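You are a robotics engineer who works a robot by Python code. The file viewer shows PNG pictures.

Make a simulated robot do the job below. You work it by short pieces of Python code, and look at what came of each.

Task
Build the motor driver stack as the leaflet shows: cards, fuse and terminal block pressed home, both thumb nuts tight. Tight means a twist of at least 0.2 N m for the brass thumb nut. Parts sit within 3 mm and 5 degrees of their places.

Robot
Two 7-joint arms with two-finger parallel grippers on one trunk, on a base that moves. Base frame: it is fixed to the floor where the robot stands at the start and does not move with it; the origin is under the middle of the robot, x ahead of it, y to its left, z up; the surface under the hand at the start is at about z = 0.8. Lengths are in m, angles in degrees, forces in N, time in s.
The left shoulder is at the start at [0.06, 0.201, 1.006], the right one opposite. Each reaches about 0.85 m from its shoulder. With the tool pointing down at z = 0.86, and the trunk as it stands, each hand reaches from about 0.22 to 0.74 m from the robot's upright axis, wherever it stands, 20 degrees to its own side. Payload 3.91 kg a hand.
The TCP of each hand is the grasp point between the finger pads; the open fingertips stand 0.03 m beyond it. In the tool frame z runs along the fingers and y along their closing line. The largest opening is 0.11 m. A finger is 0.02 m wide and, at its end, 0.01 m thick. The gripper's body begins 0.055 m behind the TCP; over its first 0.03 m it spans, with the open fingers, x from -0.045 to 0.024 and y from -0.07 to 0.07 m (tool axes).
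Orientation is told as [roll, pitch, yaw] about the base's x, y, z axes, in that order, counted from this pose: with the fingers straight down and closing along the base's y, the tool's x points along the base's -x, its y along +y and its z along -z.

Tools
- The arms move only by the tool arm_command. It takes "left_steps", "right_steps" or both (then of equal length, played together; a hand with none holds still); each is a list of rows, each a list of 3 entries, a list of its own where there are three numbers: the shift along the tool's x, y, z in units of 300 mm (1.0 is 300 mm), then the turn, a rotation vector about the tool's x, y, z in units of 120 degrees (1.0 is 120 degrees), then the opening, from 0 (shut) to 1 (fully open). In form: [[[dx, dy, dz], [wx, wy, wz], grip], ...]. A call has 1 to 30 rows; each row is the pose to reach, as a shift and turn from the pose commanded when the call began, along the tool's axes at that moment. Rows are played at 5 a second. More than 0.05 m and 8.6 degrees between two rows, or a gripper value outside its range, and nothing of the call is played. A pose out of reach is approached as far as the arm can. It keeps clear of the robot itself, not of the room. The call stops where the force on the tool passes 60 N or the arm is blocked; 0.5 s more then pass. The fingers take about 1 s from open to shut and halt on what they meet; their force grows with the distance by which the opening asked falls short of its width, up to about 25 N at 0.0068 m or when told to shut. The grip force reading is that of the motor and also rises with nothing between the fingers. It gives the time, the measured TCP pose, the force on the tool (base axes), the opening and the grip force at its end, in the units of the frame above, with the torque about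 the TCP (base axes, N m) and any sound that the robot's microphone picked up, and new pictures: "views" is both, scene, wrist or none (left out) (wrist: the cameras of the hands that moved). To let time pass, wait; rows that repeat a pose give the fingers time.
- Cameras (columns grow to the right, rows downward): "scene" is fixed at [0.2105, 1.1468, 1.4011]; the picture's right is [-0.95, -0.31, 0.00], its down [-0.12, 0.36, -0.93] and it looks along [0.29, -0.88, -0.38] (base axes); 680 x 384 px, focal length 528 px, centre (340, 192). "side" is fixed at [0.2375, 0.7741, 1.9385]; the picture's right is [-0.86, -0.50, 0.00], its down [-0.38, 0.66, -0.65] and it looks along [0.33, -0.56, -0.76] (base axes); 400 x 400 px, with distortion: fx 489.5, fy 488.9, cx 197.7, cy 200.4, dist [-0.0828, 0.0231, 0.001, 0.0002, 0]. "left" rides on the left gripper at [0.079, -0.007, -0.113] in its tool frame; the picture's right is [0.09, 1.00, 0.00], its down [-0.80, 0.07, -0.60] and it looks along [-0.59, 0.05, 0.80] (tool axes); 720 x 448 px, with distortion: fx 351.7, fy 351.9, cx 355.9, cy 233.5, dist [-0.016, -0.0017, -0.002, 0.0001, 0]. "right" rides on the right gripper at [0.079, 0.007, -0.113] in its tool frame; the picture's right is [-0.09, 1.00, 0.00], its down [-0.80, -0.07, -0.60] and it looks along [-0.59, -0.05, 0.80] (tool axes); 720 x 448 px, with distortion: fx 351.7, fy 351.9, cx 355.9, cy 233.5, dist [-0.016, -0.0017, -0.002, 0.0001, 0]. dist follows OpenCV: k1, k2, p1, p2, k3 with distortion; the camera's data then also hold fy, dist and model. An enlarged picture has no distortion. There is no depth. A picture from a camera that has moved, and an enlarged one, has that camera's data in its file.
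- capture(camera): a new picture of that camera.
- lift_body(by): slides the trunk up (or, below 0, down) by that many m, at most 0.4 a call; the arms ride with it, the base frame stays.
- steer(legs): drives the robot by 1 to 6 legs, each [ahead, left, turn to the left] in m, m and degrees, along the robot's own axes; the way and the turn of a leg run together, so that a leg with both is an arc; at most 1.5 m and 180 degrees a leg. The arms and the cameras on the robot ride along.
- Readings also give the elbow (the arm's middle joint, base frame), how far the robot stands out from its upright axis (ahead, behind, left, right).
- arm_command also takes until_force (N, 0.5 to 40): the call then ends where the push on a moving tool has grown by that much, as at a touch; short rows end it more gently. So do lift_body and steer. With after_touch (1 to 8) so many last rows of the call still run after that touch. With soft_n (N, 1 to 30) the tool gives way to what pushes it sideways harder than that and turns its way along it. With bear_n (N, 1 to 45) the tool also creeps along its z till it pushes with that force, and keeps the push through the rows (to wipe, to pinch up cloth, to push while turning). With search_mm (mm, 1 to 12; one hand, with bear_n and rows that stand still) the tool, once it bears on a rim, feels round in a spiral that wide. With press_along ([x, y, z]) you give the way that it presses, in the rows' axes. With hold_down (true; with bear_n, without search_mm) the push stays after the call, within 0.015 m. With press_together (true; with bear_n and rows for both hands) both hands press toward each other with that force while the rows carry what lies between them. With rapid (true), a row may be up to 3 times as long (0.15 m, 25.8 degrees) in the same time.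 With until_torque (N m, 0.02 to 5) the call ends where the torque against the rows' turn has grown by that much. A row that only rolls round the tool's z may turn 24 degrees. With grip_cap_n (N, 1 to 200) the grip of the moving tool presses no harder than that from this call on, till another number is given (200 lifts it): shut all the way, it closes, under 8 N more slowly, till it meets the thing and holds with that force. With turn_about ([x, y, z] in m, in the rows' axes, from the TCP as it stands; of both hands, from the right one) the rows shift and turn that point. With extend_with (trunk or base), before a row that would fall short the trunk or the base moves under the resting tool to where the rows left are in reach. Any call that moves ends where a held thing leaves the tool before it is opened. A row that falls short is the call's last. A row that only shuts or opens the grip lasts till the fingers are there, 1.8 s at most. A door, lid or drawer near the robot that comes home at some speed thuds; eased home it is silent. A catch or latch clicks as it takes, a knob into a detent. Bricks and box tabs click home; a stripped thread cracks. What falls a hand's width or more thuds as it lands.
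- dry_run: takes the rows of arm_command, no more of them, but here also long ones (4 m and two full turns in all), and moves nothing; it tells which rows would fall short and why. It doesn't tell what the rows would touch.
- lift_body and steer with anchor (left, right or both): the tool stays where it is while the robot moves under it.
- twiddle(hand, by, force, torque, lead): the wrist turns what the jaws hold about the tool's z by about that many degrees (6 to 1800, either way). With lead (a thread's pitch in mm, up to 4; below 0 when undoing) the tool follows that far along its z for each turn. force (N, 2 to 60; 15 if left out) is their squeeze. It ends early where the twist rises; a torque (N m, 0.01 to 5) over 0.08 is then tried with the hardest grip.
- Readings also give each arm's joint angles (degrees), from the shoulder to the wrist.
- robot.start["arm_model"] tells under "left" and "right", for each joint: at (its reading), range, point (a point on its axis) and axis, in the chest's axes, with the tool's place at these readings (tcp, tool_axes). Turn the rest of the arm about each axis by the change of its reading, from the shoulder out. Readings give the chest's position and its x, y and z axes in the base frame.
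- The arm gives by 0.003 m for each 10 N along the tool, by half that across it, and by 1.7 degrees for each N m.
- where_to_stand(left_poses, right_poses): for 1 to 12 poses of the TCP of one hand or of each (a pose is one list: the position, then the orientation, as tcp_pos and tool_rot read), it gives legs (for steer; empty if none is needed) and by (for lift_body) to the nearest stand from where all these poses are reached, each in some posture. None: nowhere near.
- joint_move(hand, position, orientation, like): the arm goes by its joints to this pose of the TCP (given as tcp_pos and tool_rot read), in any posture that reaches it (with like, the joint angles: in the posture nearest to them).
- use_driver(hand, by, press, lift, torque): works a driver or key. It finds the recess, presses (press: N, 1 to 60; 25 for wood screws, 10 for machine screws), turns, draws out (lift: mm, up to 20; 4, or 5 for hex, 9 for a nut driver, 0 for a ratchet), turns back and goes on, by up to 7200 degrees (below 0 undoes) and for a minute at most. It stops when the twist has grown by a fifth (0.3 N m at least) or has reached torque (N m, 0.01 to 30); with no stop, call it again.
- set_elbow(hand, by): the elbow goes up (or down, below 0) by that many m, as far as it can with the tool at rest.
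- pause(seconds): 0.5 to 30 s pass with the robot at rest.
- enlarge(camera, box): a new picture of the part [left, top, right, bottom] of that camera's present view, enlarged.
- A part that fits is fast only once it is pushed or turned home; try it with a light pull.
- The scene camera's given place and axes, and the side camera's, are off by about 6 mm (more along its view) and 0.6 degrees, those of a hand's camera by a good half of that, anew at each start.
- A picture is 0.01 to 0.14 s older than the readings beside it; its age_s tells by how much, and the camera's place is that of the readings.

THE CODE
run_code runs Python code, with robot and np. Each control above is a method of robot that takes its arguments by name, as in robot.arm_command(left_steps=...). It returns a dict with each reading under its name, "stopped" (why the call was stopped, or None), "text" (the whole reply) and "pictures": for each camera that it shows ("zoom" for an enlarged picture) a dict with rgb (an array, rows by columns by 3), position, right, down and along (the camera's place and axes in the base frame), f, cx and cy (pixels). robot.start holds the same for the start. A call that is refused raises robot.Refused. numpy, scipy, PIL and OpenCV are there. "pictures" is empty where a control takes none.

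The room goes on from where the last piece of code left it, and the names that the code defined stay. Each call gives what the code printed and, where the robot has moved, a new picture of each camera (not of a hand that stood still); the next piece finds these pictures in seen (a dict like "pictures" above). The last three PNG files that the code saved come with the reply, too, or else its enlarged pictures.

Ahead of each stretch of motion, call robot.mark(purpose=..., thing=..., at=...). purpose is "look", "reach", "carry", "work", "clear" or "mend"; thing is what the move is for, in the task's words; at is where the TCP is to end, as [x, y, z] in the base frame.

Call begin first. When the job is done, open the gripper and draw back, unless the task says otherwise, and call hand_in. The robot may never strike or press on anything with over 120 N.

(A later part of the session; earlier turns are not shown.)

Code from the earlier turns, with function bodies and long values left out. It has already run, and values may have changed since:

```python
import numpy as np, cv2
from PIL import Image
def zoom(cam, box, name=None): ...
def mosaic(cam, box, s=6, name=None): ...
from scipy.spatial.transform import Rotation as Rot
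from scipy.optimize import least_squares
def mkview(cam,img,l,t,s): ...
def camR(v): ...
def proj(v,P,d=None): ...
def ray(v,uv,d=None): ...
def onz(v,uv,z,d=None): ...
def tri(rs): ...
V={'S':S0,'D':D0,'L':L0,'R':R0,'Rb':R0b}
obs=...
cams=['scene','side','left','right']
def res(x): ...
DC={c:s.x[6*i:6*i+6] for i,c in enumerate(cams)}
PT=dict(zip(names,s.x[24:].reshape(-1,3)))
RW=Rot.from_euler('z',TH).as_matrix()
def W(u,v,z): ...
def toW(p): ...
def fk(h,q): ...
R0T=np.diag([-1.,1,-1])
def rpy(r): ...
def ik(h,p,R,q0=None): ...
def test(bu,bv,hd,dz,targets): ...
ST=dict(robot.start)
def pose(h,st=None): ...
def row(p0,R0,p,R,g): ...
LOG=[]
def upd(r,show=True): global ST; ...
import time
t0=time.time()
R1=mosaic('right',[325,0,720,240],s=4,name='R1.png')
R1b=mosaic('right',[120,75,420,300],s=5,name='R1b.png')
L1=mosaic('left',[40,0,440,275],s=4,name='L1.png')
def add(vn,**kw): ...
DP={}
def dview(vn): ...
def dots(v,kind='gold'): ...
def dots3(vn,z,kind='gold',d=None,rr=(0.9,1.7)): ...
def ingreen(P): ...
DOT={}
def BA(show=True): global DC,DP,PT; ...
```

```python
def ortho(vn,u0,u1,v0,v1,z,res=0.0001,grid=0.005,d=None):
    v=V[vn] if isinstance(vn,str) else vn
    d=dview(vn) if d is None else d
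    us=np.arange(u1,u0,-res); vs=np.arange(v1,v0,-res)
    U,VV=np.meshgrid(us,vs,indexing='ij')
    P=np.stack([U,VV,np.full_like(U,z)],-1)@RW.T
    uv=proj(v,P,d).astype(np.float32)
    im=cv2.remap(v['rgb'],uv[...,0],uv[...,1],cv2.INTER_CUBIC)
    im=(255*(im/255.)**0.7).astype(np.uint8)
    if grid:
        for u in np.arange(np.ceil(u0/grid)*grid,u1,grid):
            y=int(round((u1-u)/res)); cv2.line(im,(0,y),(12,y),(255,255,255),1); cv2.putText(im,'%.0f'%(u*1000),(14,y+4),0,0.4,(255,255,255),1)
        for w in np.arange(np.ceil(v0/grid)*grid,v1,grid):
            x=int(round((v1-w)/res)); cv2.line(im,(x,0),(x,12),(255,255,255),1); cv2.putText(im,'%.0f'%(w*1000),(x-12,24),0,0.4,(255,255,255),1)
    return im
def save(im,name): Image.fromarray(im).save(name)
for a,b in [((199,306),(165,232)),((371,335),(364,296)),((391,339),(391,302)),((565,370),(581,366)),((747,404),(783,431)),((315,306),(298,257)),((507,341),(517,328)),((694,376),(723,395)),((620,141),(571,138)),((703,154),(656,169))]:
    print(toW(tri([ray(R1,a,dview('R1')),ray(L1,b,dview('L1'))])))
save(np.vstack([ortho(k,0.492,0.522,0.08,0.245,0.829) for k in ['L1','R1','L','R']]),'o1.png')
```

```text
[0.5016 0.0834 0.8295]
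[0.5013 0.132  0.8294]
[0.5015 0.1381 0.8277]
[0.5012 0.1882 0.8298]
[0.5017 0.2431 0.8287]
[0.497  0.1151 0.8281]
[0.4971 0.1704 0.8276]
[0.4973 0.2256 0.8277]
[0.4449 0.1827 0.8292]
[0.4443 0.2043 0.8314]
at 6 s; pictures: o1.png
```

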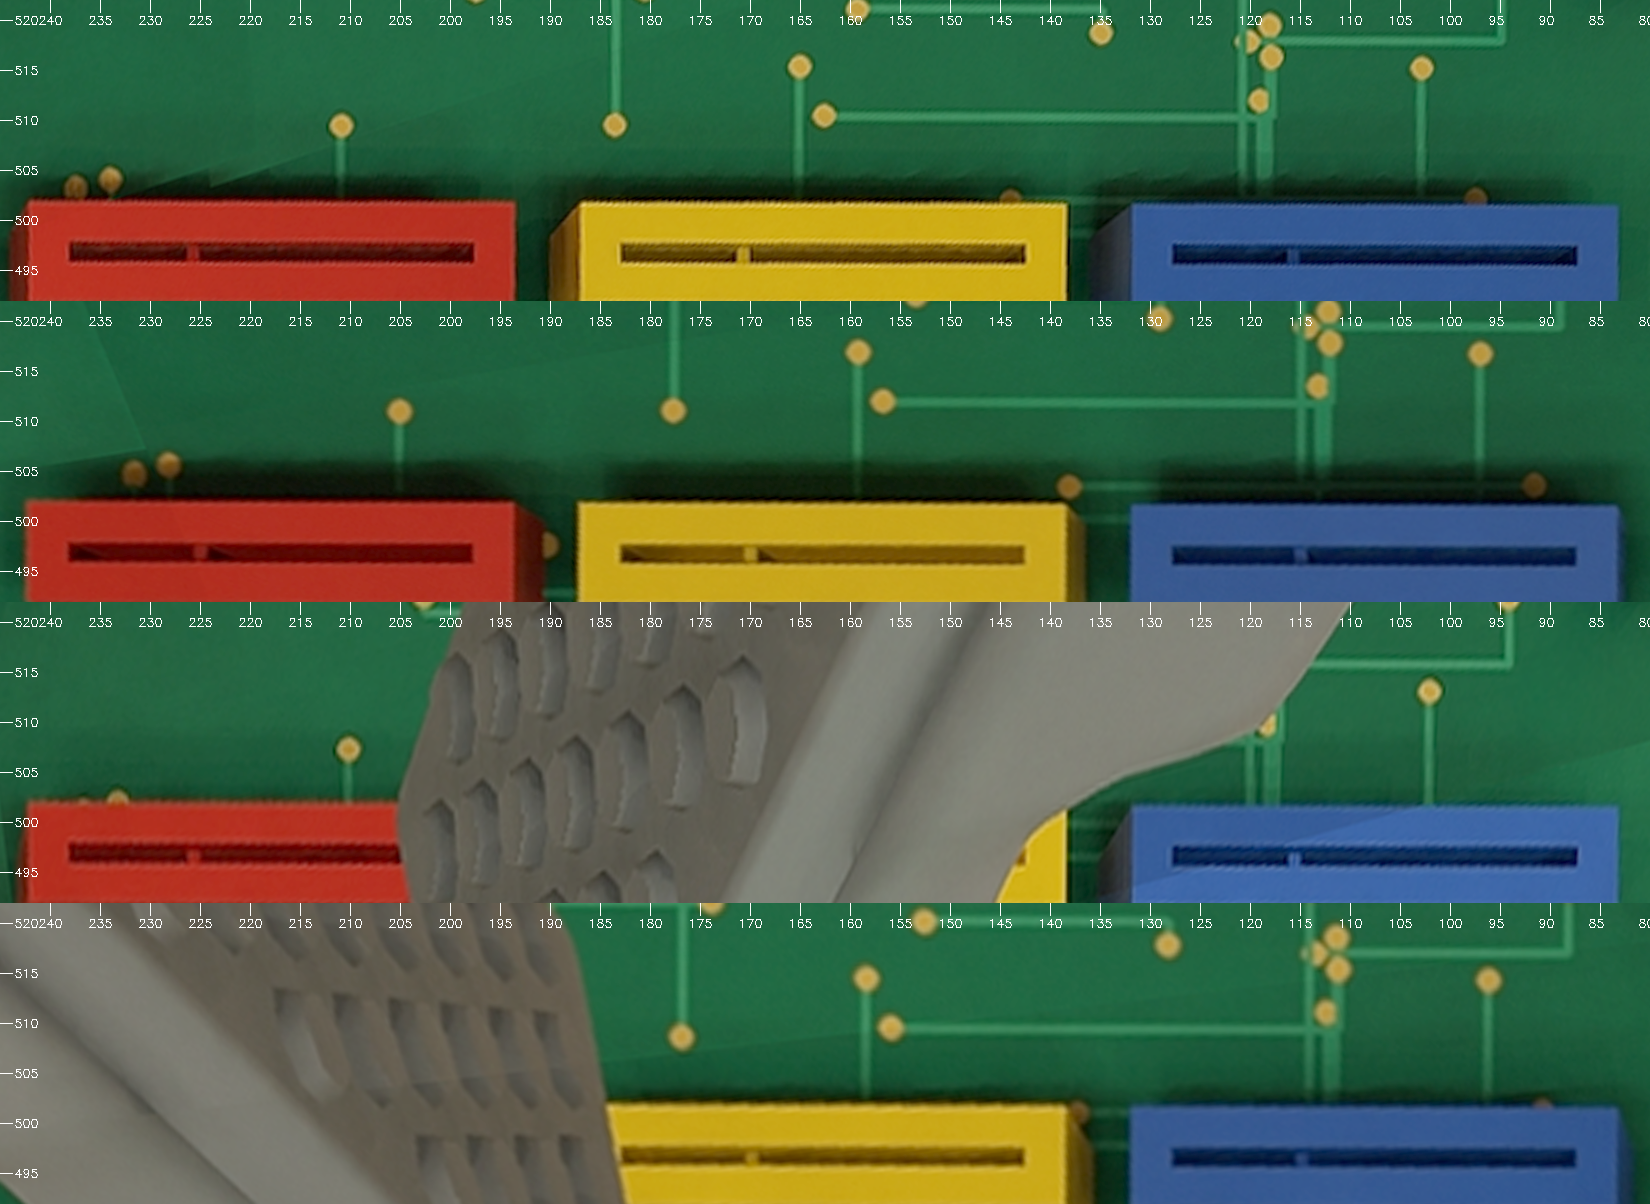

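```python
def ortho_u(vn,u,v0,v1,z0,z1,res=0.0001,grid=0.005,d=None):
    v=V[vn]; d=dview(vn) if d is None else d
    zs=np.arange(z1,z0,-res); vs=np.arange(v1,v0,-res)
    Z,VV=np.meshgrid(zs,vs,indexing='ij')
    P=np.stack([np.full_like(Z,u),VV,Z],-1)@RW.T
    uv=proj(v,P,d).astype(np.float32)
    im=cv2.remap(v['rgb'],uv[...,0],uv[...,1],cv2.INTER_CUBIC)
    im=(255*(im/255.)**0.7).astype(np.uint8)
    for z in np.arange(np.ceil(z0/grid)*grid,z1,grid):
        y=int(round((z1-z)/res)); cv2.line(im,(0,y),(12,y),(255,255,255),1); cv2.putText(im,'%.0f'%(z*1000),(14,y+4),0,0.4,(255,255,255),1)
    for w in np.arange(np.ceil(v0/grid)*grid,v1,grid):
        x=int(round((v1-w)/res)); cv2.line(im,(x,0),(x,12),(255,255,255),1); cv2.putText(im,'%.0f'%(w*1000),(x-12,24),0,0.4,(255,255,255),1)
    return im
def ortho_v(vn,vv,u0,u1,z0,z1,res=0.0001,grid=0.005,d=None):
    v=V[vn]; d=dview(vn) if d is None else d
    zs=np.arange(z1,z0,-res); us=np.arange(u1,u0,-res)
    Z,U=np.meshgrid(zs,us,indexing='ij')
    P=np.stack([U,np.full_like(Z,vv),Z],-1)@RW.T
    uv=proj(v,P,d).astype(np.float32)
    im=cv2.remap(v['rgb'],uv[...,0],uv[...,1],cv2.INTER_CUBIC)
    im=(255*(im/255.)**0.7).astype(np.uint8)
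    for z in np.arange(np.ceil(z0/grid)*grid,z1,grid):
        y=int(round((z1-z)/res)); cv2.line(im,(0,y),(12,y),(255,255,255),1); cv2.putText(im,'%.0f'%(z*1000),(14,y+4),0,0.4,(255,255,255),1)
    for w in np.arange(np.ceil(u0/grid)*grid,u1,grid):
        x=int(round((u1-w)/res)); cv2.line(im,(x,0),(x,12),(255,255,255),1); cv2.putText(im,'%.0f'%(w*1000),(x-12,24),0,0.4,(255,255,255),1)
    return im
save(np.vstack([np.hstack([ortho(k,u-0.025,u+0.01,0.398,0.458,0.848) for k in ['L1','R1']]) for u in (0.5766,0.5113,0.4465)]),'o1.png')
save(np.hstack([ortho_u(k,0.5758,0.398,0.458,0.80,0.855) for k in ['S','D','L1']]),'o2.png')
for a,b,c,d_ in [((1279,831),(1188,741),(436,700),(327,1072)),((1339,849),(1247,751),None,None)]:
    print(toW(tri([ray(L1,a,dview('L1')),ray(R1,b,dview('R1'))])))
print(toW(onz(L1,(1282,805),0.84,dview('L1'))))
save(np.hstack([ortho_v(k,0.4405,0.552,0.592,0.80,0.855) for k in ['S','D']]+[ortho_v('R1',0.4175,0.552,0.592,0.80,0.855)]),'o3.png')
```

```text
[0.5734 0.4176 0.8456]
[0.5738 0.4388 0.8452]
[0.5665 0.4163 0.84  ]
at 6 s; pictures: o1.png, o2.png, o3.png
```

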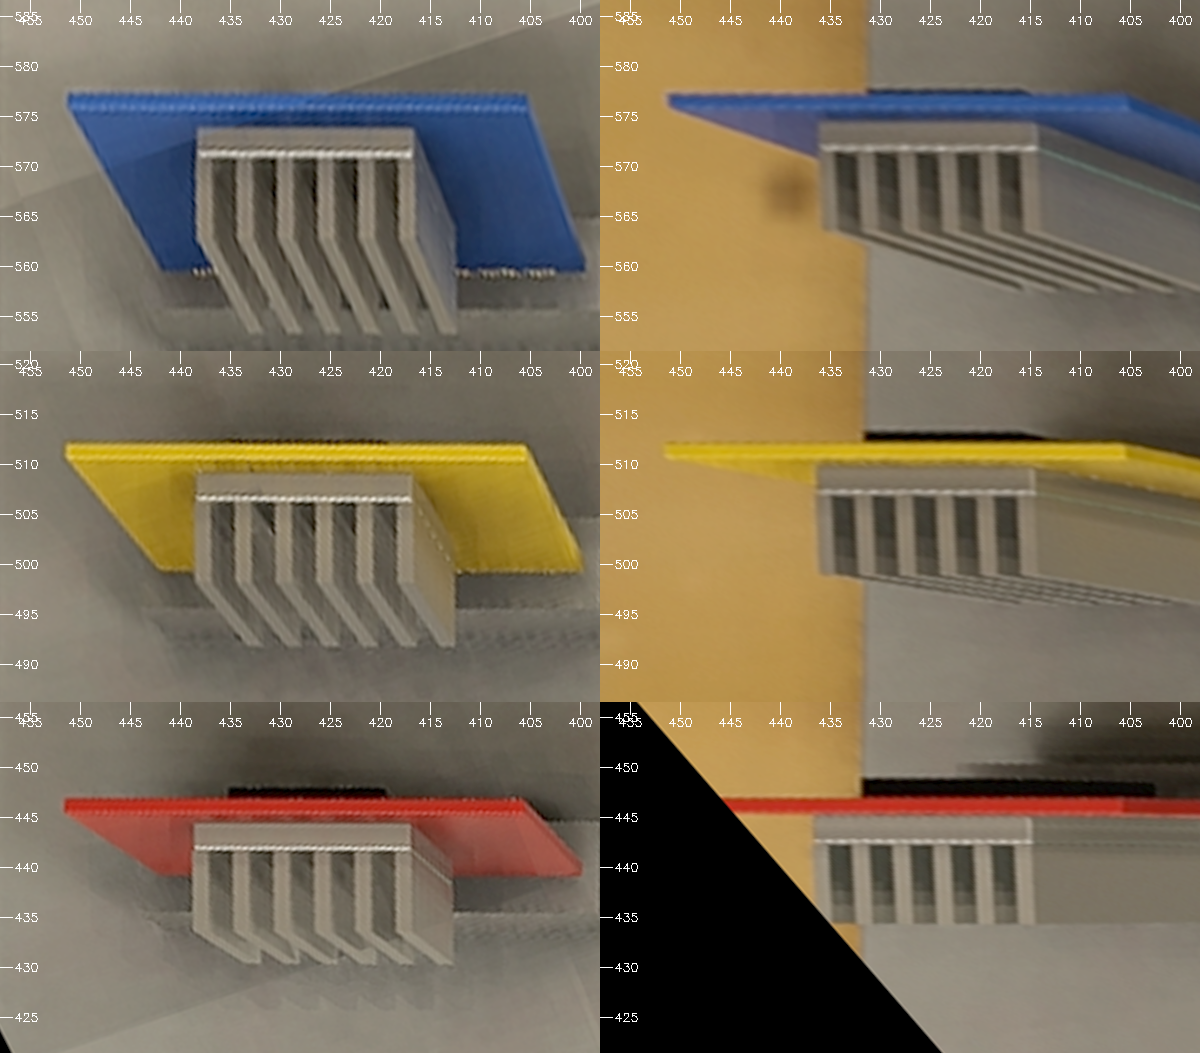

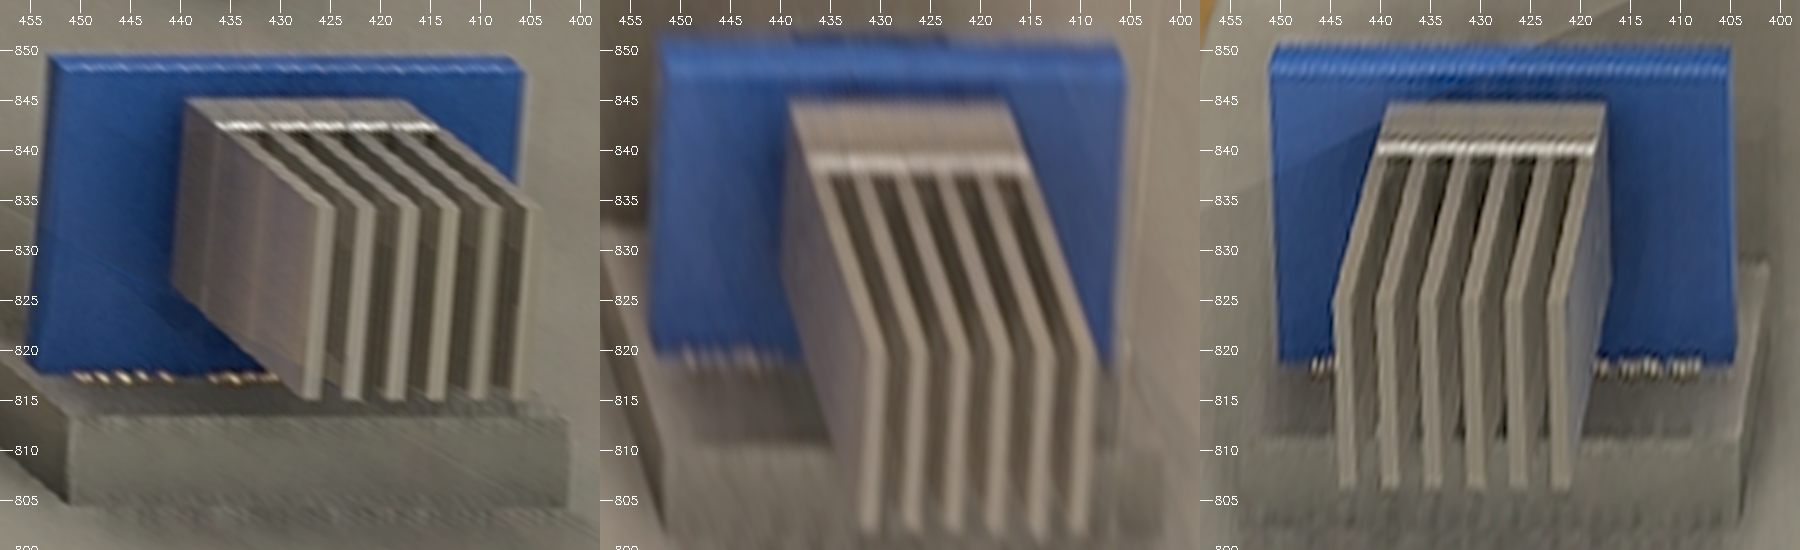

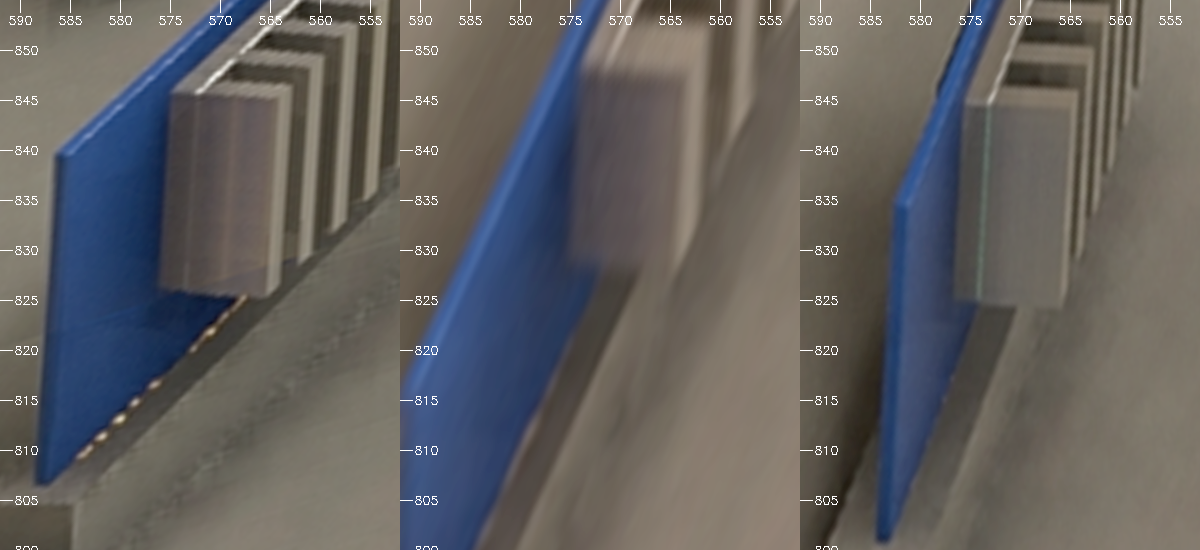

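```python
from scipy.interpolate import PchipInterpolator
def RT(yaw,lean=0):
    # tool orientation by yaw in the work frame
    return RW@Rot.from_euler('y',-lean,degrees=True).as_matrix()@rpy([0,0,yaw])
CMD={h:list(pose(h))+[1.0] for h in ('left','right')}
def path(h,wps,vmax=0.034,wmax=6.8,n=None,nmin=3,gspan=(0.0,0.8),rspan=(0,0.9)):
    # wps: list of positions (base frame); last entry is (p,R,grip)
    p0,R0,g0=CMD[h]; pe,Re,ge=wps[-1]
    Re=R0 if Re is None else Re; ge=g0 if ge is None else ge
    P=np.array([p0]+list(wps[:-1])+[pe]); 
    for _ in range(4):   # round the corners
        if len(P)>2:
            Q=[P[0]]
            for i in range(len(P)-1):
                if i>0: Q.append(0.75*P[i]+0.25*P[i+1])
                if i<len(P)-2: Q.append(0.25*P[i]+0.75*P[i+1])
            Q.append(P[-1]); P=np.array(Q)
    s=np.r_[0,np.cumsum(np.linalg.norm(np.diff(P,axis=0),axis=1)+1e-9)]
    rv=Rot.from_matrix(R0.T@Re).as_rotvec(); ang=np.degrees(np.linalg.norm(rv))
    if n is None: n=int(max(nmin,np.ceil(1.35*s[-1]/vmax),np.ceil(1.35*ang/wmax/(rspan[1]-rspan[0]))))
    def ease(t):
        t=np.clip(t,0,1); a=0.25; k=1/(1-a)
        return k*t*t/(2*a) if t<a else (1-k*(1-t)**2/(2*a) if t>1-a else k*(t-a/2))
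    out=[]
    for i in range(1,n+1):
        t=i/n; e=ease(t)
        p=np.array([np.interp(e*s[-1],s,P[:,k]) for k in range(3)])
        R=R0@Rot.from_rotvec(rv*ease((t-rspan[0])/(rspan[1]-rspan[0]))).as_matrix()
        out.append((p,R,g0+(ge-g0)*np.clip((t-gspan[0])/(gspan[1]-gspan[0]),0,1)))
    return out
def rows(h,tr): return [row(CMD[h][0],CMD[h][1],*t) for t in tr]
MOUNT={}
def run(left=None,right=None,dry=False,show=True,**kw):
    trs={h:list(t) for h,t in (('left',left),('right',right)) if t}
    n=max(len(t) for t in trs.values())
    for h in trs: trs[h]+= [trs[h][-1]]*(n-len(trs[h]))
    args={h+'_steps':rows(h,t) for h,t in trs.items()}
    if dry: 
        r=robot.dry_run(**args); print(r['text']); return r
    r=upd(robot.arm_command(**args,**kw),False)
    for h,t in trs.items():
        CMD[h]=[np.array(t[-1][0]),t[-1][1],t[-1][2]]
    if show: brief(r,trs)
    return r
def brief(r,hs):
    for h in hs:
        print(h,'t',r['t'],'tcpW',toW(r[h+'_tcp_pos']),'cmdW',toW(CMD[h][0]),'rot',r[h+'_tool_rot'],'F',r[h+'_contact_force'],'T',r[h+'_wrist_torque'],'open',r[h+'_opening'],'grip',r[h+'_finger_force'],'q',r[h+'_joint angles'])
    skip=('t:','left_tcp','left_tool','left_contact_force:','left_wrist','left_open','left_finger','left_joint','left_elbow','right_tcp','right_tool','right_contact_force:','right_wrist','right_open','right_finger','right_joint','right_elbow','trunk travel','robot x','stands out','chest axes')
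    print('\n'.join(l for l in r['text'].split('\n') if not l.startswith(skip)))
for h,v in (('left',L1),('right',R1)):
    p,R=pose(h); MOUNT[h]=(np.array([0.079,-0.007 if h=='left' else 0.007,-0.113]),R.T@camR(v))
def simview(h,p,R):
    Rc=R@MOUNT[h][1]
    return dict(position=p+R@MOUNT[h][0],right=Rc[:,0],down=Rc[:,1],along=Rc[:,2],f=351.7,cx=355.9,cy=233.5)
for pk,yaw in [((0.45,-0.12,1.08),45),((0.44,-0.11,1.10),30),((0.46,-0.10,1.10),60),((0.47,-0.11,1.12),70)]:
    v=simview('right',W(*pk),RT(yaw))
    print(pk,yaw,np.round(proj(v,np.array([PT[k] for k in ['tA','tB','tC','tD']]+[W(0.4966,vv,0.829) for vv in (0.1076,0.163,0.218)]))).tolist())
tl=path('left',[W(0.55,0.42,1.02),(W(0.572,0.4283,0.90),RT(-90),0.34)])
print(len(tl)); run(left=tl,right=path('right',[(W(0.46,-0.10,1.10),RT(60),1)],n=len(tl)),dry=True)
```

```text
(0.45, -0.12, 1.08) 45 [[524.0, 316.0], [440.0, 256.0], [593.0, 278.0], [509.0, 201.0], [470.0, 228.0], [496.0, 250.0], [520.0, 270.0]]
(0.44, -0.11, 1.1) 30 [[575.0, 272.0], [467.0, 228.0], [641.0, 216.0], [523.0, 157.0], [494.0, 194.0], [529.0, 210.0], [561.0, 225.0]]
(0.46, -0.1, 1.1) 60 [[453.0, 318.0], [392.0, 244.0], [519.0, 292.0], [466.0, 204.0], [423.0, 225.0], [442.0, 252.0], [459.0, 275.0]]
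(0.47, -0.11, 1.12) 70 [[418.0, 318.0], [375.0, 240.0], [481.0, 301.0], [449.0, 212.0], [404.0, 227.0], [417.0, 255.0], [429.0, 279.0]]
24
every row is in reach
at 6 s; pictures: scene, side
```

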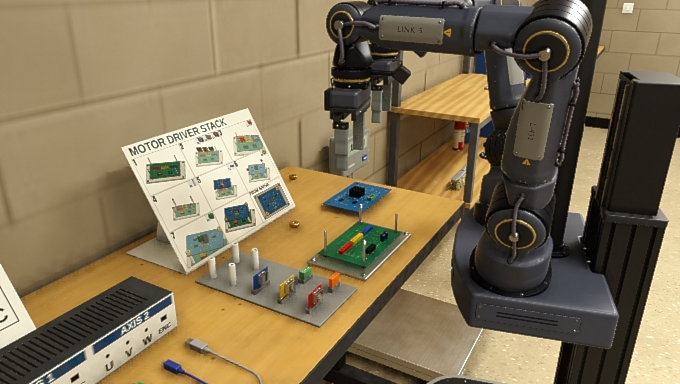

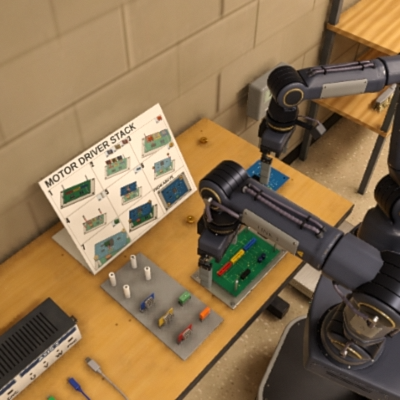

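```python
robot.mark(purpose="reach",thing="blue card",at=list(W(0.572,0.4283,0.853)))
tl=path('left',[W(0.56,0.425,1.0),(W(0.572,0.4283,0.895),RT(-90),0.30)],n=23)
tr=path('right',[(W(0.52,-0.11,1.10),RT(30),0.45)],n=14)
r=run(left=tl,right=tr)
```

```text
left t 11.8 tcpW [0.5719 0.4288 0.8965] cmdW [0.572  0.4283 0.895 ] rot [0.1, 0.1, -101.8] F [-1.0, 0.0, -0.3] T [-0.02, 0.0, -0.01] open 0.0327 grip 0.0 q [10.7, 37.7, 9.1, 81.6, -29.1, 62.8, -94.2]
right t 11.8 tcpW [ 0.5193 -0.1106  1.1005] cmdW [ 0.52 -0.11  1.1 ] rot [-0.2, 0.2, 18.3] F [-0.4, 0.8, -0.3] T [-0.04, 0.01, 0.0] open 0.0499 grip 0.0 q [-18.5, -0.9, -3.7, 99.4, -19.6, 87.0, 1.3]
left joints allow a turn about the tool's z of: [90.0, -320.0]
right joints allow a turn about the tool's z of: [170.0, -170.0]
chest position: [0.1221, 0.0002, 1.005]
stops so far: 1
at 12 s; pictures: scene, right, left, side
```

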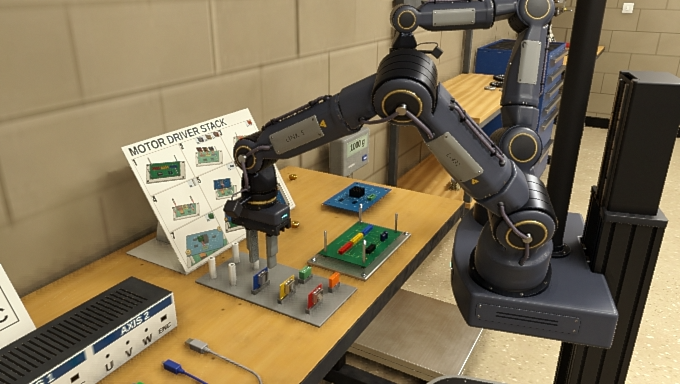

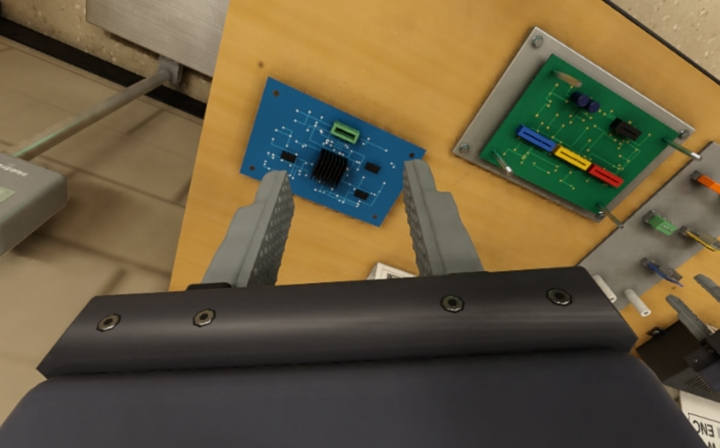

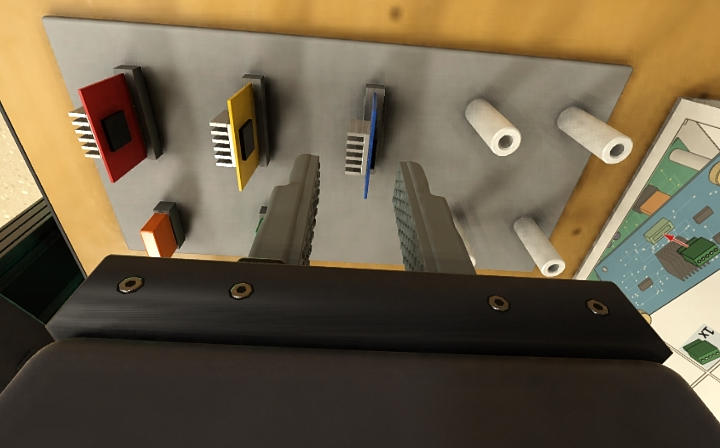

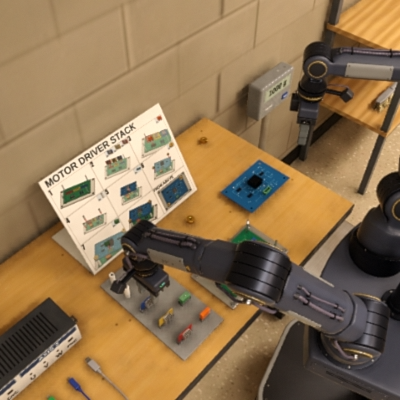

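```python
def snap(name,cam,box,s=4,pid=None,png=True):
    v=mosaic(cam,box,s=s,name=name+'.png' if png else None); v['pid']=pid or name
    if cam in CMD: v['cmd']=(CMD[cam][0].copy(),CMD[cam][1].copy()); v['meas']=pose(cam)
    V[name]=v; return v
def camtcp(v):
    R=camR(v)@MOUNT[v['cam']][1].T
    return v['position']-R@MOUNT[v['cam']][0],R
snap('L2','left',[60,60,645,285],s=3)
snap('R2','right',[450,20,720,320],s=4)
for k in ('L2','R2'): print(toW(camtcp(V[k])[0]),toW(V[k]['cmd'][0]),toW(V[k]['meas'][0]))
for n in ['redTL','redTR','yelTL','yelTR','bluTL','bluTR','sp1','sp2','sp3','fuseT']: print(n,proj(V['L2'],PT[n],dview('L2')))
```

```text
[0.5727 0.4271 0.8958] [0.572  0.4283 0.895 ] [0.5719 0.4288 0.8965]
[ 0.5214 -0.1097  1.1002] [ 0.52 -0.11  1.1 ] [ 0.5193 -0.1106  1.1005]
redTL [ 49.157  106.7381]
redTR [155.3663 380.5719]
yelTL [502.345 140.582]
yelTR [538.6216 407.6363]
bluTL [936.8017 175.8727]
bluTR [910.8676 430.5917]
sp1 [1663.9248  292.6122]
sp2 [1473.6218  640.9209]
sp3 [1326.9359  266.7024]
fuseT [276.2627 578.0848]
at 12 s; pictures: L2.png, R2.png
```

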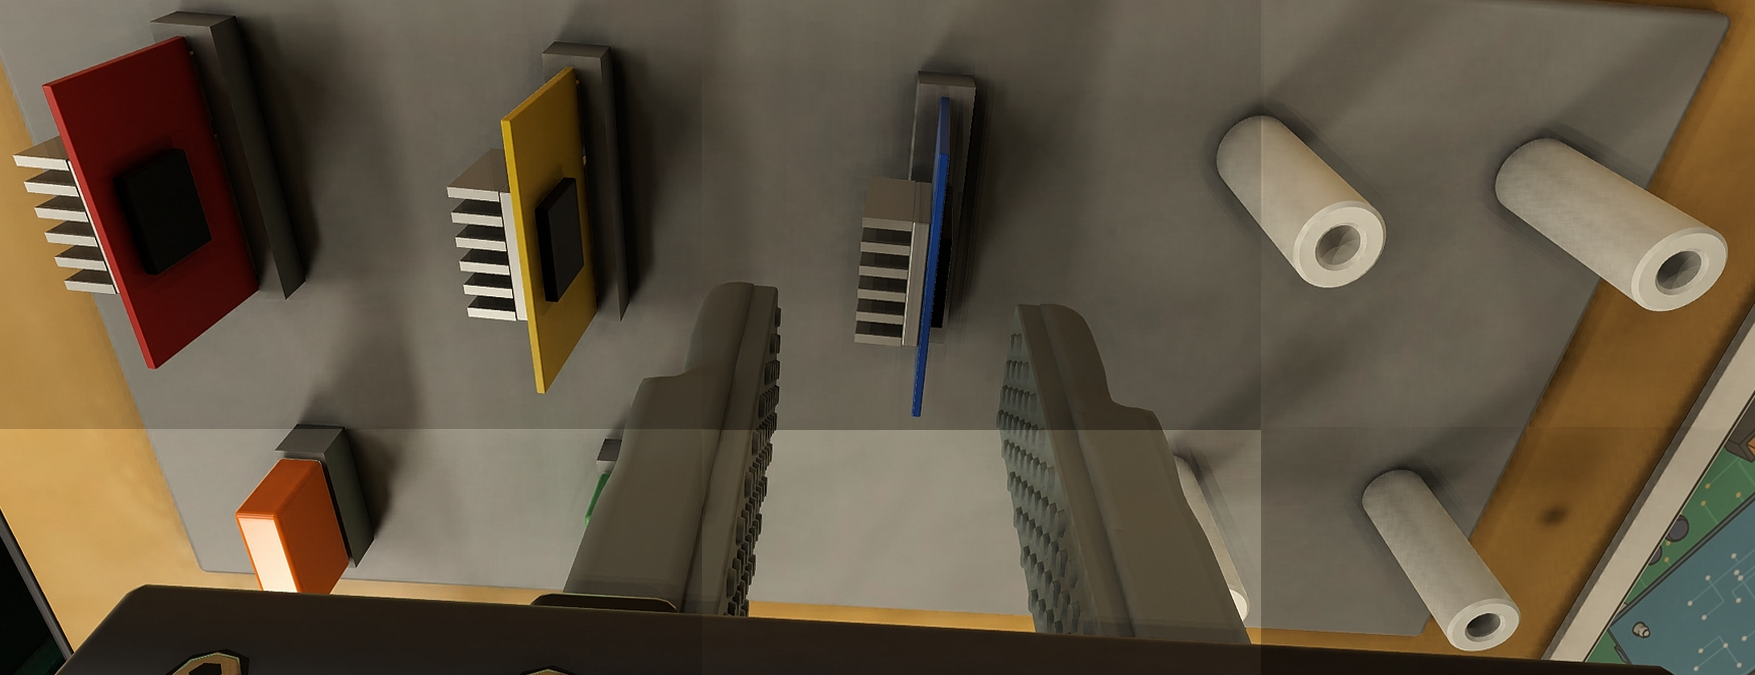

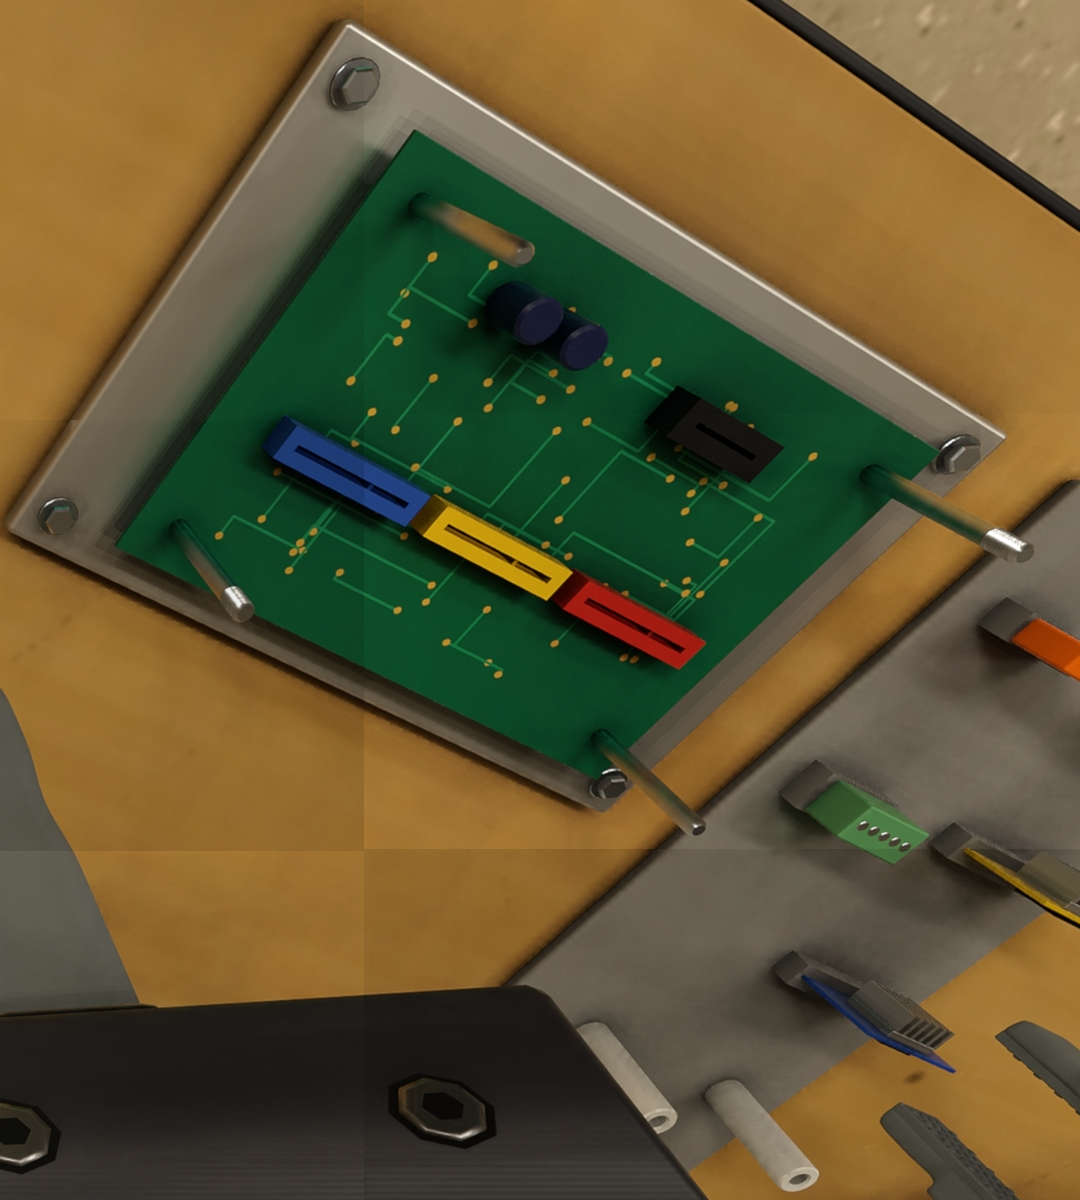

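```python
add('L2',redTL=(47,86),redTR=(153,368),yelTL=(506,121),yelTR=(541,392),bluTL=(944,155),bluTR=(917,415),sp1=(1679,271),sp2=(1483,624),sp3=(1339,246))
add('R2',gD=(414,130),gB=(116,545),tB=(243,611),tC=(1025,551),tD=(525,253),tA=(699,828),boltD=(355,88),boltC=(962,456),boltA=(611,787),term3=(885,836),bluTL=(954,1071),sp3=(798,1179),sp4=(659,1119),k2=(913,1078))
def adddots(vn,tol=0.0012,maxoff=0.005,z=None,show=True):
    gs=[k for k in PT if k[0]=='g' and k[1:].isdigit()]; G=np.array([PT[k] for k in gs])
    ds=[t for t in dots3(vn,G[:,2].mean()) if ingreen(t[1])]
    if len(ds)<3: print('few dots',len(ds)); return
    D=np.array([t[1] for t in ds])
    best=None
    for i in range(len(D)):
        for j in np.nonzero(np.linalg.norm(G-D[i],axis=1)<maxoff)[0]:
            off=G[j]-D[i]; c=(np.linalg.norm((D+off)[:,None]-G[None],axis=2).min(1)<tol).sum()
            if best is None or c>best[0]: best=(c,off)
    dist=np.linalg.norm((D+best[1])[:,None]-G[None],axis=2); n=0; offs=[]
    for i in range(len(D)):
        j=dist[i].argmin()
        if dist[i,j]<tol: obs[gs[j]][vn]=tuple(ds[i][0]); n+=1; offs.append(G[j]-D[i])
    if show: print(vn,'dots',n,'of',len(D),'offW mm',toW(np.mean(offs,0))*1000)
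adddots('R2'); BA()
def showpts():
    for n in PT:
        if not n[1:].isdigit() or n[0]!='g': print(n,toW(PT[n]),end='; ')
showpts()
# fingertips in the tool frame
v=V['L2']; p,R=camtcp(v)
for uv in [(776,287),(1018,305)]:
    c,w=ray(v,uv,DC['left']); c=R.T@(c-p); w=R.T@w
    print('\n',c+w*(0.03-c[2])/w[2])
```

```text
R2 dots 47 of 47 offW mm [-1.1334 -0.0578 -0.0001]
scene [ 0.8927 -0.0201  6.6893] [-0.0306  0.0203 -0.1774]
side [ 1.1231  1.9445 -7.3547] [ 0.3522  0.1594 -0.2741]
left [-1.8094  2.9288  2.602 ] [0.0255 0.08   0.6494]
right [ 2.1962 -0.2033 -0.2313] [-0.0941  0.1347 -0.1131]
L0 [-0.1296 -0.2745 -0.0284] [ 0.0703  0.0361 -0.0211]
L1 [0.1485 0.3378 0.2565] [-0.0505 -0.0212  0.0036]
L2 [-0.144   0.1244 -0.0559] [-0.0128 -0.0061  0.0587]
R0 [-0.2035 -0.1896  0.4677] [-0.031   0.0211 -0.0839]
R1 [0.6636 0.4017 0.0819] [ 0.0127 -0.0003  0.0605]
R2 [-0.2385 -0.212  -0.5972] [ 0.0083 -0.0076  0.0053]
S 31 rms 0.68 []
D 35 rms 0.76 []
L 53 rms 0.37 []
L1 66 rms 0.45 [('redTR', [-0.3, -3.0])]
R 58 rms 0.47 [('k2', [3.0, 2.1])]
R1 62 rms 0.45 []
R2 61 rms 4.43 [('sp4', [-0.2, 2.5]), ('k2', [-7.7, -48.0])]
R1b 17 rms 0.38 []
L2 9 rms 0.34 []
Rb 6 rms 0.51 []
dots z 0.8198845927675988
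gA [0.5458 0.2626 0.8197]; gC [0.4224 0.2625 0.8195]; gD [0.4221 0.0662 0.8186]; tA [0.533  0.2496 0.8724]; tB [0.5328 0.0789 0.8746]; tC [0.4347 0.2497 0.8751]; tD [0.4346 0.0794 0.8724]; redTL [0.4475 0.453  0.8475]; redTR [0.4476 0.4074 0.8477]; yelTL [0.5126 0.4529 0.8475]; yelTR [0.5126 0.4072 0.8478]; bluTL [0.5778 0.4527 0.8477]; bluTR [0.5779 0.4072 0.8478]; term3 [0.5194 0.3547 0.8319]; fuseT [0.4494 0.3548 0.8365]; nut1 [0.6909 0.1441 0.8127]; nut2 [ 0.8923 -0.1433  0.813 ]; sp1 [0.6945 0.4447 0.8532]; sp2 [0.6945 0.3698 0.8529]; sp3 [0.64   0.4446 0.8524]; sp4 [0.6395 0.3696 0.8525]; hA [ 0.6782 -0.0067  0.8157]; hB [ 0.6776 -0.1769  0.8154]; hC [ 0.5801 -0.0065  0.8153]; hD [ 0.5793 -0.1768  0.8155]; bA [0.6911 0.0062 0.815 ]; bC [0.5666 0.0065 0.8154]; k1 [0.6261 0.037  0.7997]; k2 [0.5869 0.4884 0.801 ]; k3 [0.604  0.5188 0.7999]; boltC [0.4201 0.2789 0.8106]; boltD [0.4202 0.05   0.8101]; boltA [0.5486 0.2788 0.8104]; gB [0.5462 0.0664 0.8188]; 
 [ 0.0107 -0.0185  0.03  ]

 [0.0105 0.0168 0.03  ]
at 12 s; pictures: none, as the robot has not moved
```

```python
obs['k3']['R2']=obs['k2'].pop('R2')
snap('L2f','left',[290,140,425,215],s=6,pid='L2')
snap('R2f','right',[262,145,432,215],s=6,pid='R2')
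save(ortho('L2',0.555,0.59,0.40,0.46,0.845,res=0.00006),'o1.png')
```

```text
at 12 s; pictures: L2f.png, R2f.png, o1.png
```

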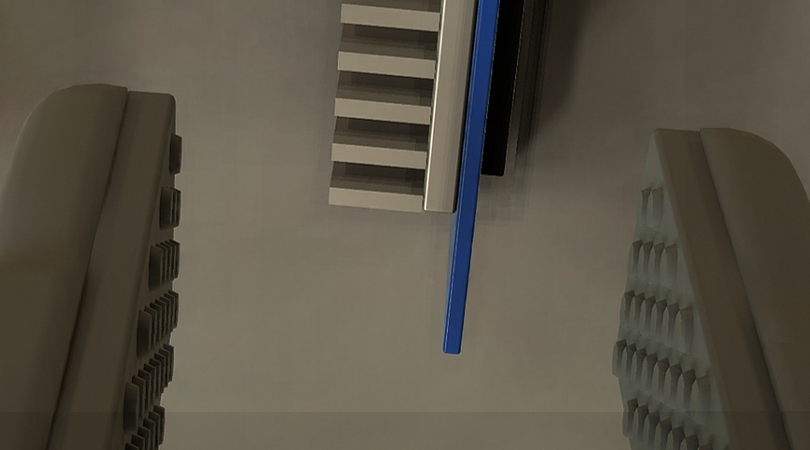

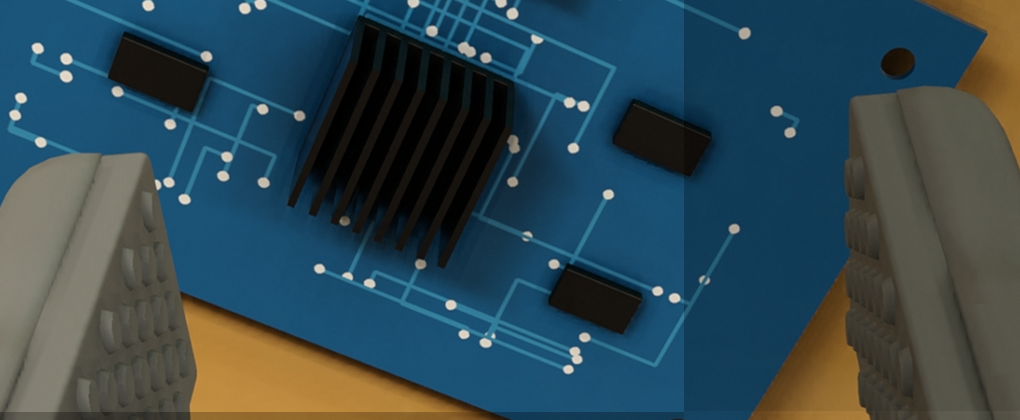

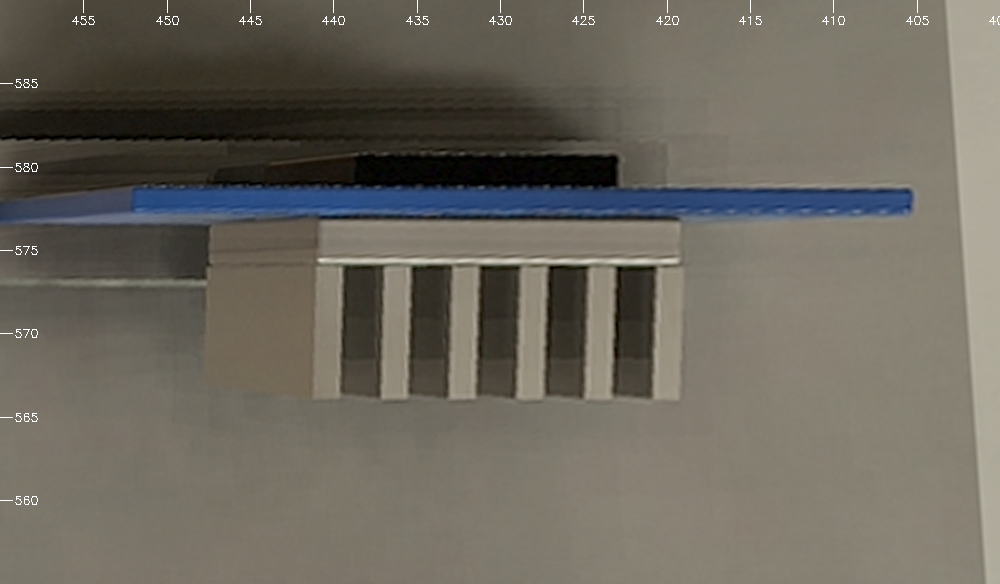

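```python
FING=[('L2f',(128,91),-1,0.0327),('L2f',(699,130),1,0.0327),('R2f',(101,155),-1,0.0499),('R2f',(898,91),1,0.0499),('L',(519,333),-1,0.11),('R',(549,300),1,0.11),('Rb',(113,30),-1,0.11),('R1',(628,619),1,0.11),('R1b',(463,505),-1,0.11)]
FP=np.array([0.010,0.03,0.005])
def isdot(n): return n[0]=='g' and n[1:].isdigit()
def BA(show=True):
    global DC,DP,PT,FP
    nm=[n for n in obs if len({V[k]['pid'] for k in obs[n]})>=2]
    pids=sorted({V[k]['pid'] for n in nm for k in obs[n] if V[k]['cam'] in('left','right')})
    P0=np.array([PT[n] if n in PT else tri([ray(V[k],uv,dview(k)) for k,uv in obs[n].items()]) for n in nm])
    byv={}
    for j,n in enumerate(nm):
        for k,uv in obs[n].items(): byv.setdefault(k,[]).append((j,uv,0.5 if isdot(n) else 1.3))
    byv={k:(np.array([a[0] for a in l]),np.array([a[1] for a in l],float),np.array([a[2] for a in l])[:,None]) for k,l in byv.items()}
    o=27+6*len(pids); isd=np.array([isdot(n) for n in nm])
    TP={k:camtcp(V[k]) for k,_,_,_ in FING}
    def un(x): return {c:x[6*i:6*i+6] for i,c in enumerate(cams)},{p:x[27+6*i:33+6*i] for i,p in enumerate(pids)},x[o:].reshape(-1,3),x[24:27]
    def fres(dc,fp): return np.array([proj(V[k],TP[k][0]+TP[k][1]@np.array([fp[0],sg*(op/2+fp[2]),fp[1]]),dc[V[k]['cam']])-uv for k,uv,sg,op in FING])
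    def f(x):
        dc,dp,P,fp=un(x); r=[]
        for k,(j,uv,sg) in byv.items():
            r.append(((proj(V[k],P[j],dc[V[k]['cam']]+dp.get(V[k]['pid'],0))-uv)/sg).ravel())
        for c in cams:
            k=1 if c in('scene','side') else 0.55
            r.append(dc[c][:3]/(0.004*k)); r.append(dc[c][3:]/(np.radians(0.4)*k))
        for p in pids: r.append(dp[p][:3]/0.0006); r.append(dp[p][3:]/np.radians(0.07))
        r.append((P[isd,2]-P[isd,2].mean())/0.00005)
        r.append(fres(dc,fp).ravel()/2.5); r.append((fp-[0.010,0.03,0.005])/[0.0007,0.001,0.003])
        return np.concatenate(r)
    x0=np.r_[np.concatenate([DC[c] for c in cams]),FP,np.concatenate([DP.get(p,np.zeros(6)) for p in pids]),P0.ravel()]
    s=least_squares(f,x0,x_scale=1e-3,loss='soft_l1',f_scale=2,max_nfev=30)
    dc,dp,P,FP=un(s.x); DC=dc; DP.update(dp); PT.update(dict(zip(nm,P)))
    if show:
        for c in cams: print(c,DC[c][:3]*1000,np.degrees(DC[c][3:]))
        for p in pids: print(p,dp[p][:3]*1000,np.degrees(dp[p][3:]))
        for k,(j,uv,sg) in byv.items():
            e=proj(V[k],P[j],dview(k))-uv; print(k,len(j),'rms',np.sqrt((e**2).mean()).round(2),[(nm[a],np.round(b,1).tolist()) for a,b in zip(j,e) if np.abs(b).max()>2.5],end=' | ')
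        print('\ndots z',P[isd,2].mean(),'finger',FP,np.round(fres(dc,FP),1).tolist())
BA(); showpts()
def truetcp(vn):
    # tool pose that goes with the fitted camera pose of this view
    v=V[vn]; d=dview(vn); dc=DC[v['cam']]; R=camR(v)
    c=v['position']+R@d[:3]; Rc=R@Rot.from_rotvec(d[3:]).as_matrix()
    Rm=MOUNT[v['cam']][1]@Rot.from_rotvec(dc[3:]).as_matrix(); tm=MOUNT[v['cam']][0]+MOUNT[v['cam']][1]@dc[:3]
    Rt=Rc@Rm.T
    return c-Rt@tm,Rt
def rotW(R): return Rot.from_matrix(RW.T@R@R0T.T).as_euler('xyz',degrees=True)
print('\n',toW(truetcp('L2')[0]),rotW(truetcp('L2')[1]))
print([toW(onz(V['L2'],uv,0.845,dview('L2'))) for uv in [(862,219),(855,342)]],toW(onz(V['L2f'],(503,175),0.843,dview('L2'))))
```

```text
scene [-0.2947  0.3741  8.1513] [-0.0324  0.0448 -0.2091]
side [ 0.2698  2.2149 -5.1527] [ 0.3357  0.1713 -0.2676]
left [-0.9261  2.9713  3.4966] [0.0209 0.0658 0.6521]
right [ 3.789  -0.1147  1.0926] [-0.0972  0.1149 -0.0933]
L0 [-0.3921 -0.1571  0.3797] [ 0.0558  0.0276 -0.0168]
L1 [-0.1505  0.3495  0.6255] [-0.051  -0.0401  0.0056]
L2 [-0.6814 -0.3299 -0.644 ] [ 0.0081 -0.0236  0.0551]
R0 [-0.1193 -0.0996  0.2741] [-0.0203 -0.0062 -0.096 ]
R1 [ 0.4851  0.3478 -0.2157] [ 0.0278 -0.0136  0.0485]
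R2 [-0.4378 -0.272  -0.613 ] [-0.0124  0.0206  0.015 ]
S 31 rms 0.66 [] | D 35 rms 0.77 [] | L 53 rms 0.37 [] | L1 66 rms 0.42 [('redTR', [-0.3, -2.9])] | R 58 rms 0.33 [] | R1 62 rms 0.46 [] | R2 61 rms 0.43 [] | R1b 17 rms 0.38 [] | L2 9 rms 0.35 [] | Rb 6 rms 0.52 [] | 
dots z 0.8200285241182702 finger [0.0107 0.0296 0.0044] [[-0.1, -0.7], [1.7, -0.1], [0.2, -0.4], [0.5, 1.0], [-0.2, 1.9], [-1.4, -0.7], [0.5, -0.2], [-0.4, 0.3], [0.5, -0.2]]
gA [0.546  0.2634 0.8197]; gC [0.4228 0.2633 0.8196]; gD [0.4225 0.0675 0.8187]; tA [0.5332 0.2504 0.8724]; tB [0.5329 0.0801 0.8746]; tC [0.4351 0.2506 0.8751]; tD [0.4349 0.0806 0.8725]; redTL [0.4479 0.4534 0.8474]; redTR [0.4481 0.4079 0.8476]; yelTL [0.513  0.4533 0.8474]; yelTR [0.5129 0.4076 0.8477]; bluTL [0.578  0.453  0.8476]; bluTR [0.5781 0.4076 0.8477]; term3 [0.5196 0.3553 0.8319]; fuseT [0.4498 0.3554 0.8365]; nut1 [0.6907 0.1451 0.8127]; nut2 [ 0.8917 -0.1419  0.813 ]; sp1 [0.6946 0.445  0.8528]; sp2 [0.6945 0.3702 0.8526]; sp3 [0.64   0.445  0.8523]; sp4 [0.6395 0.3702 0.8525]; hA [ 0.678  -0.0054  0.8158]; hB [ 0.6773 -0.1752  0.8156]; hC [ 0.58   -0.0051  0.8155]; hD [ 0.5792 -0.175   0.8157]; bA [0.6909 0.0075 0.8151]; bC [0.5665 0.0078 0.8156]; k1 [0.626  0.0382 0.7999]; k2 [0.5875 0.4884 0.7998]; k3 [0.6043 0.519  0.7996]; boltC [0.4206 0.2797 0.8108]; boltD [0.4206 0.0513 0.8103]; boltA [0.5487 0.2795 0.8105]; gB [0.5463 0.0676 0.8189]; 
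 [0.5719 0.4277 0.8962] [  0.1064   0.0603 -90.1305]
[array([0.5663, 0.4413, 0.845 ]), array([0.5665, 0.4197, 0.845 ])] [0.5811 0.4224 0.843 ]
at 12 s; pictures: none, as the robot has not moved
```

```python
def hold(tr,g,n=1): return tr+[(tr[-1][0],tr[-1][1],g)]*n
tl=path('left',[W(0.5739,0.4309,0.885),(W(0.5739,0.4309,0.8520),RT(-90),0.22)],n=6)
r=run(left=hold(tl,0.0,1))
```

```text
left t 14.1 tcpW [0.5756 0.4313 0.854 ] cmdW [0.5739 0.4309 0.852 ] rot [0.2, 0.1, -101.8] F [2.8, 0.4, 0.5] T [-0.01, -0.13, 0.02] open 0.0138 grip 24.8 q [11.7, 41.8, 8.0, 82.5, -30.5, 57.4, -93.5]
left joints allow a turn about the tool's z of: [90.0, -320.0]
chest position: [0.1221, -0.0001, 1.006]
stops so far: 1
at 14 s; pictures: scene, left, side
```

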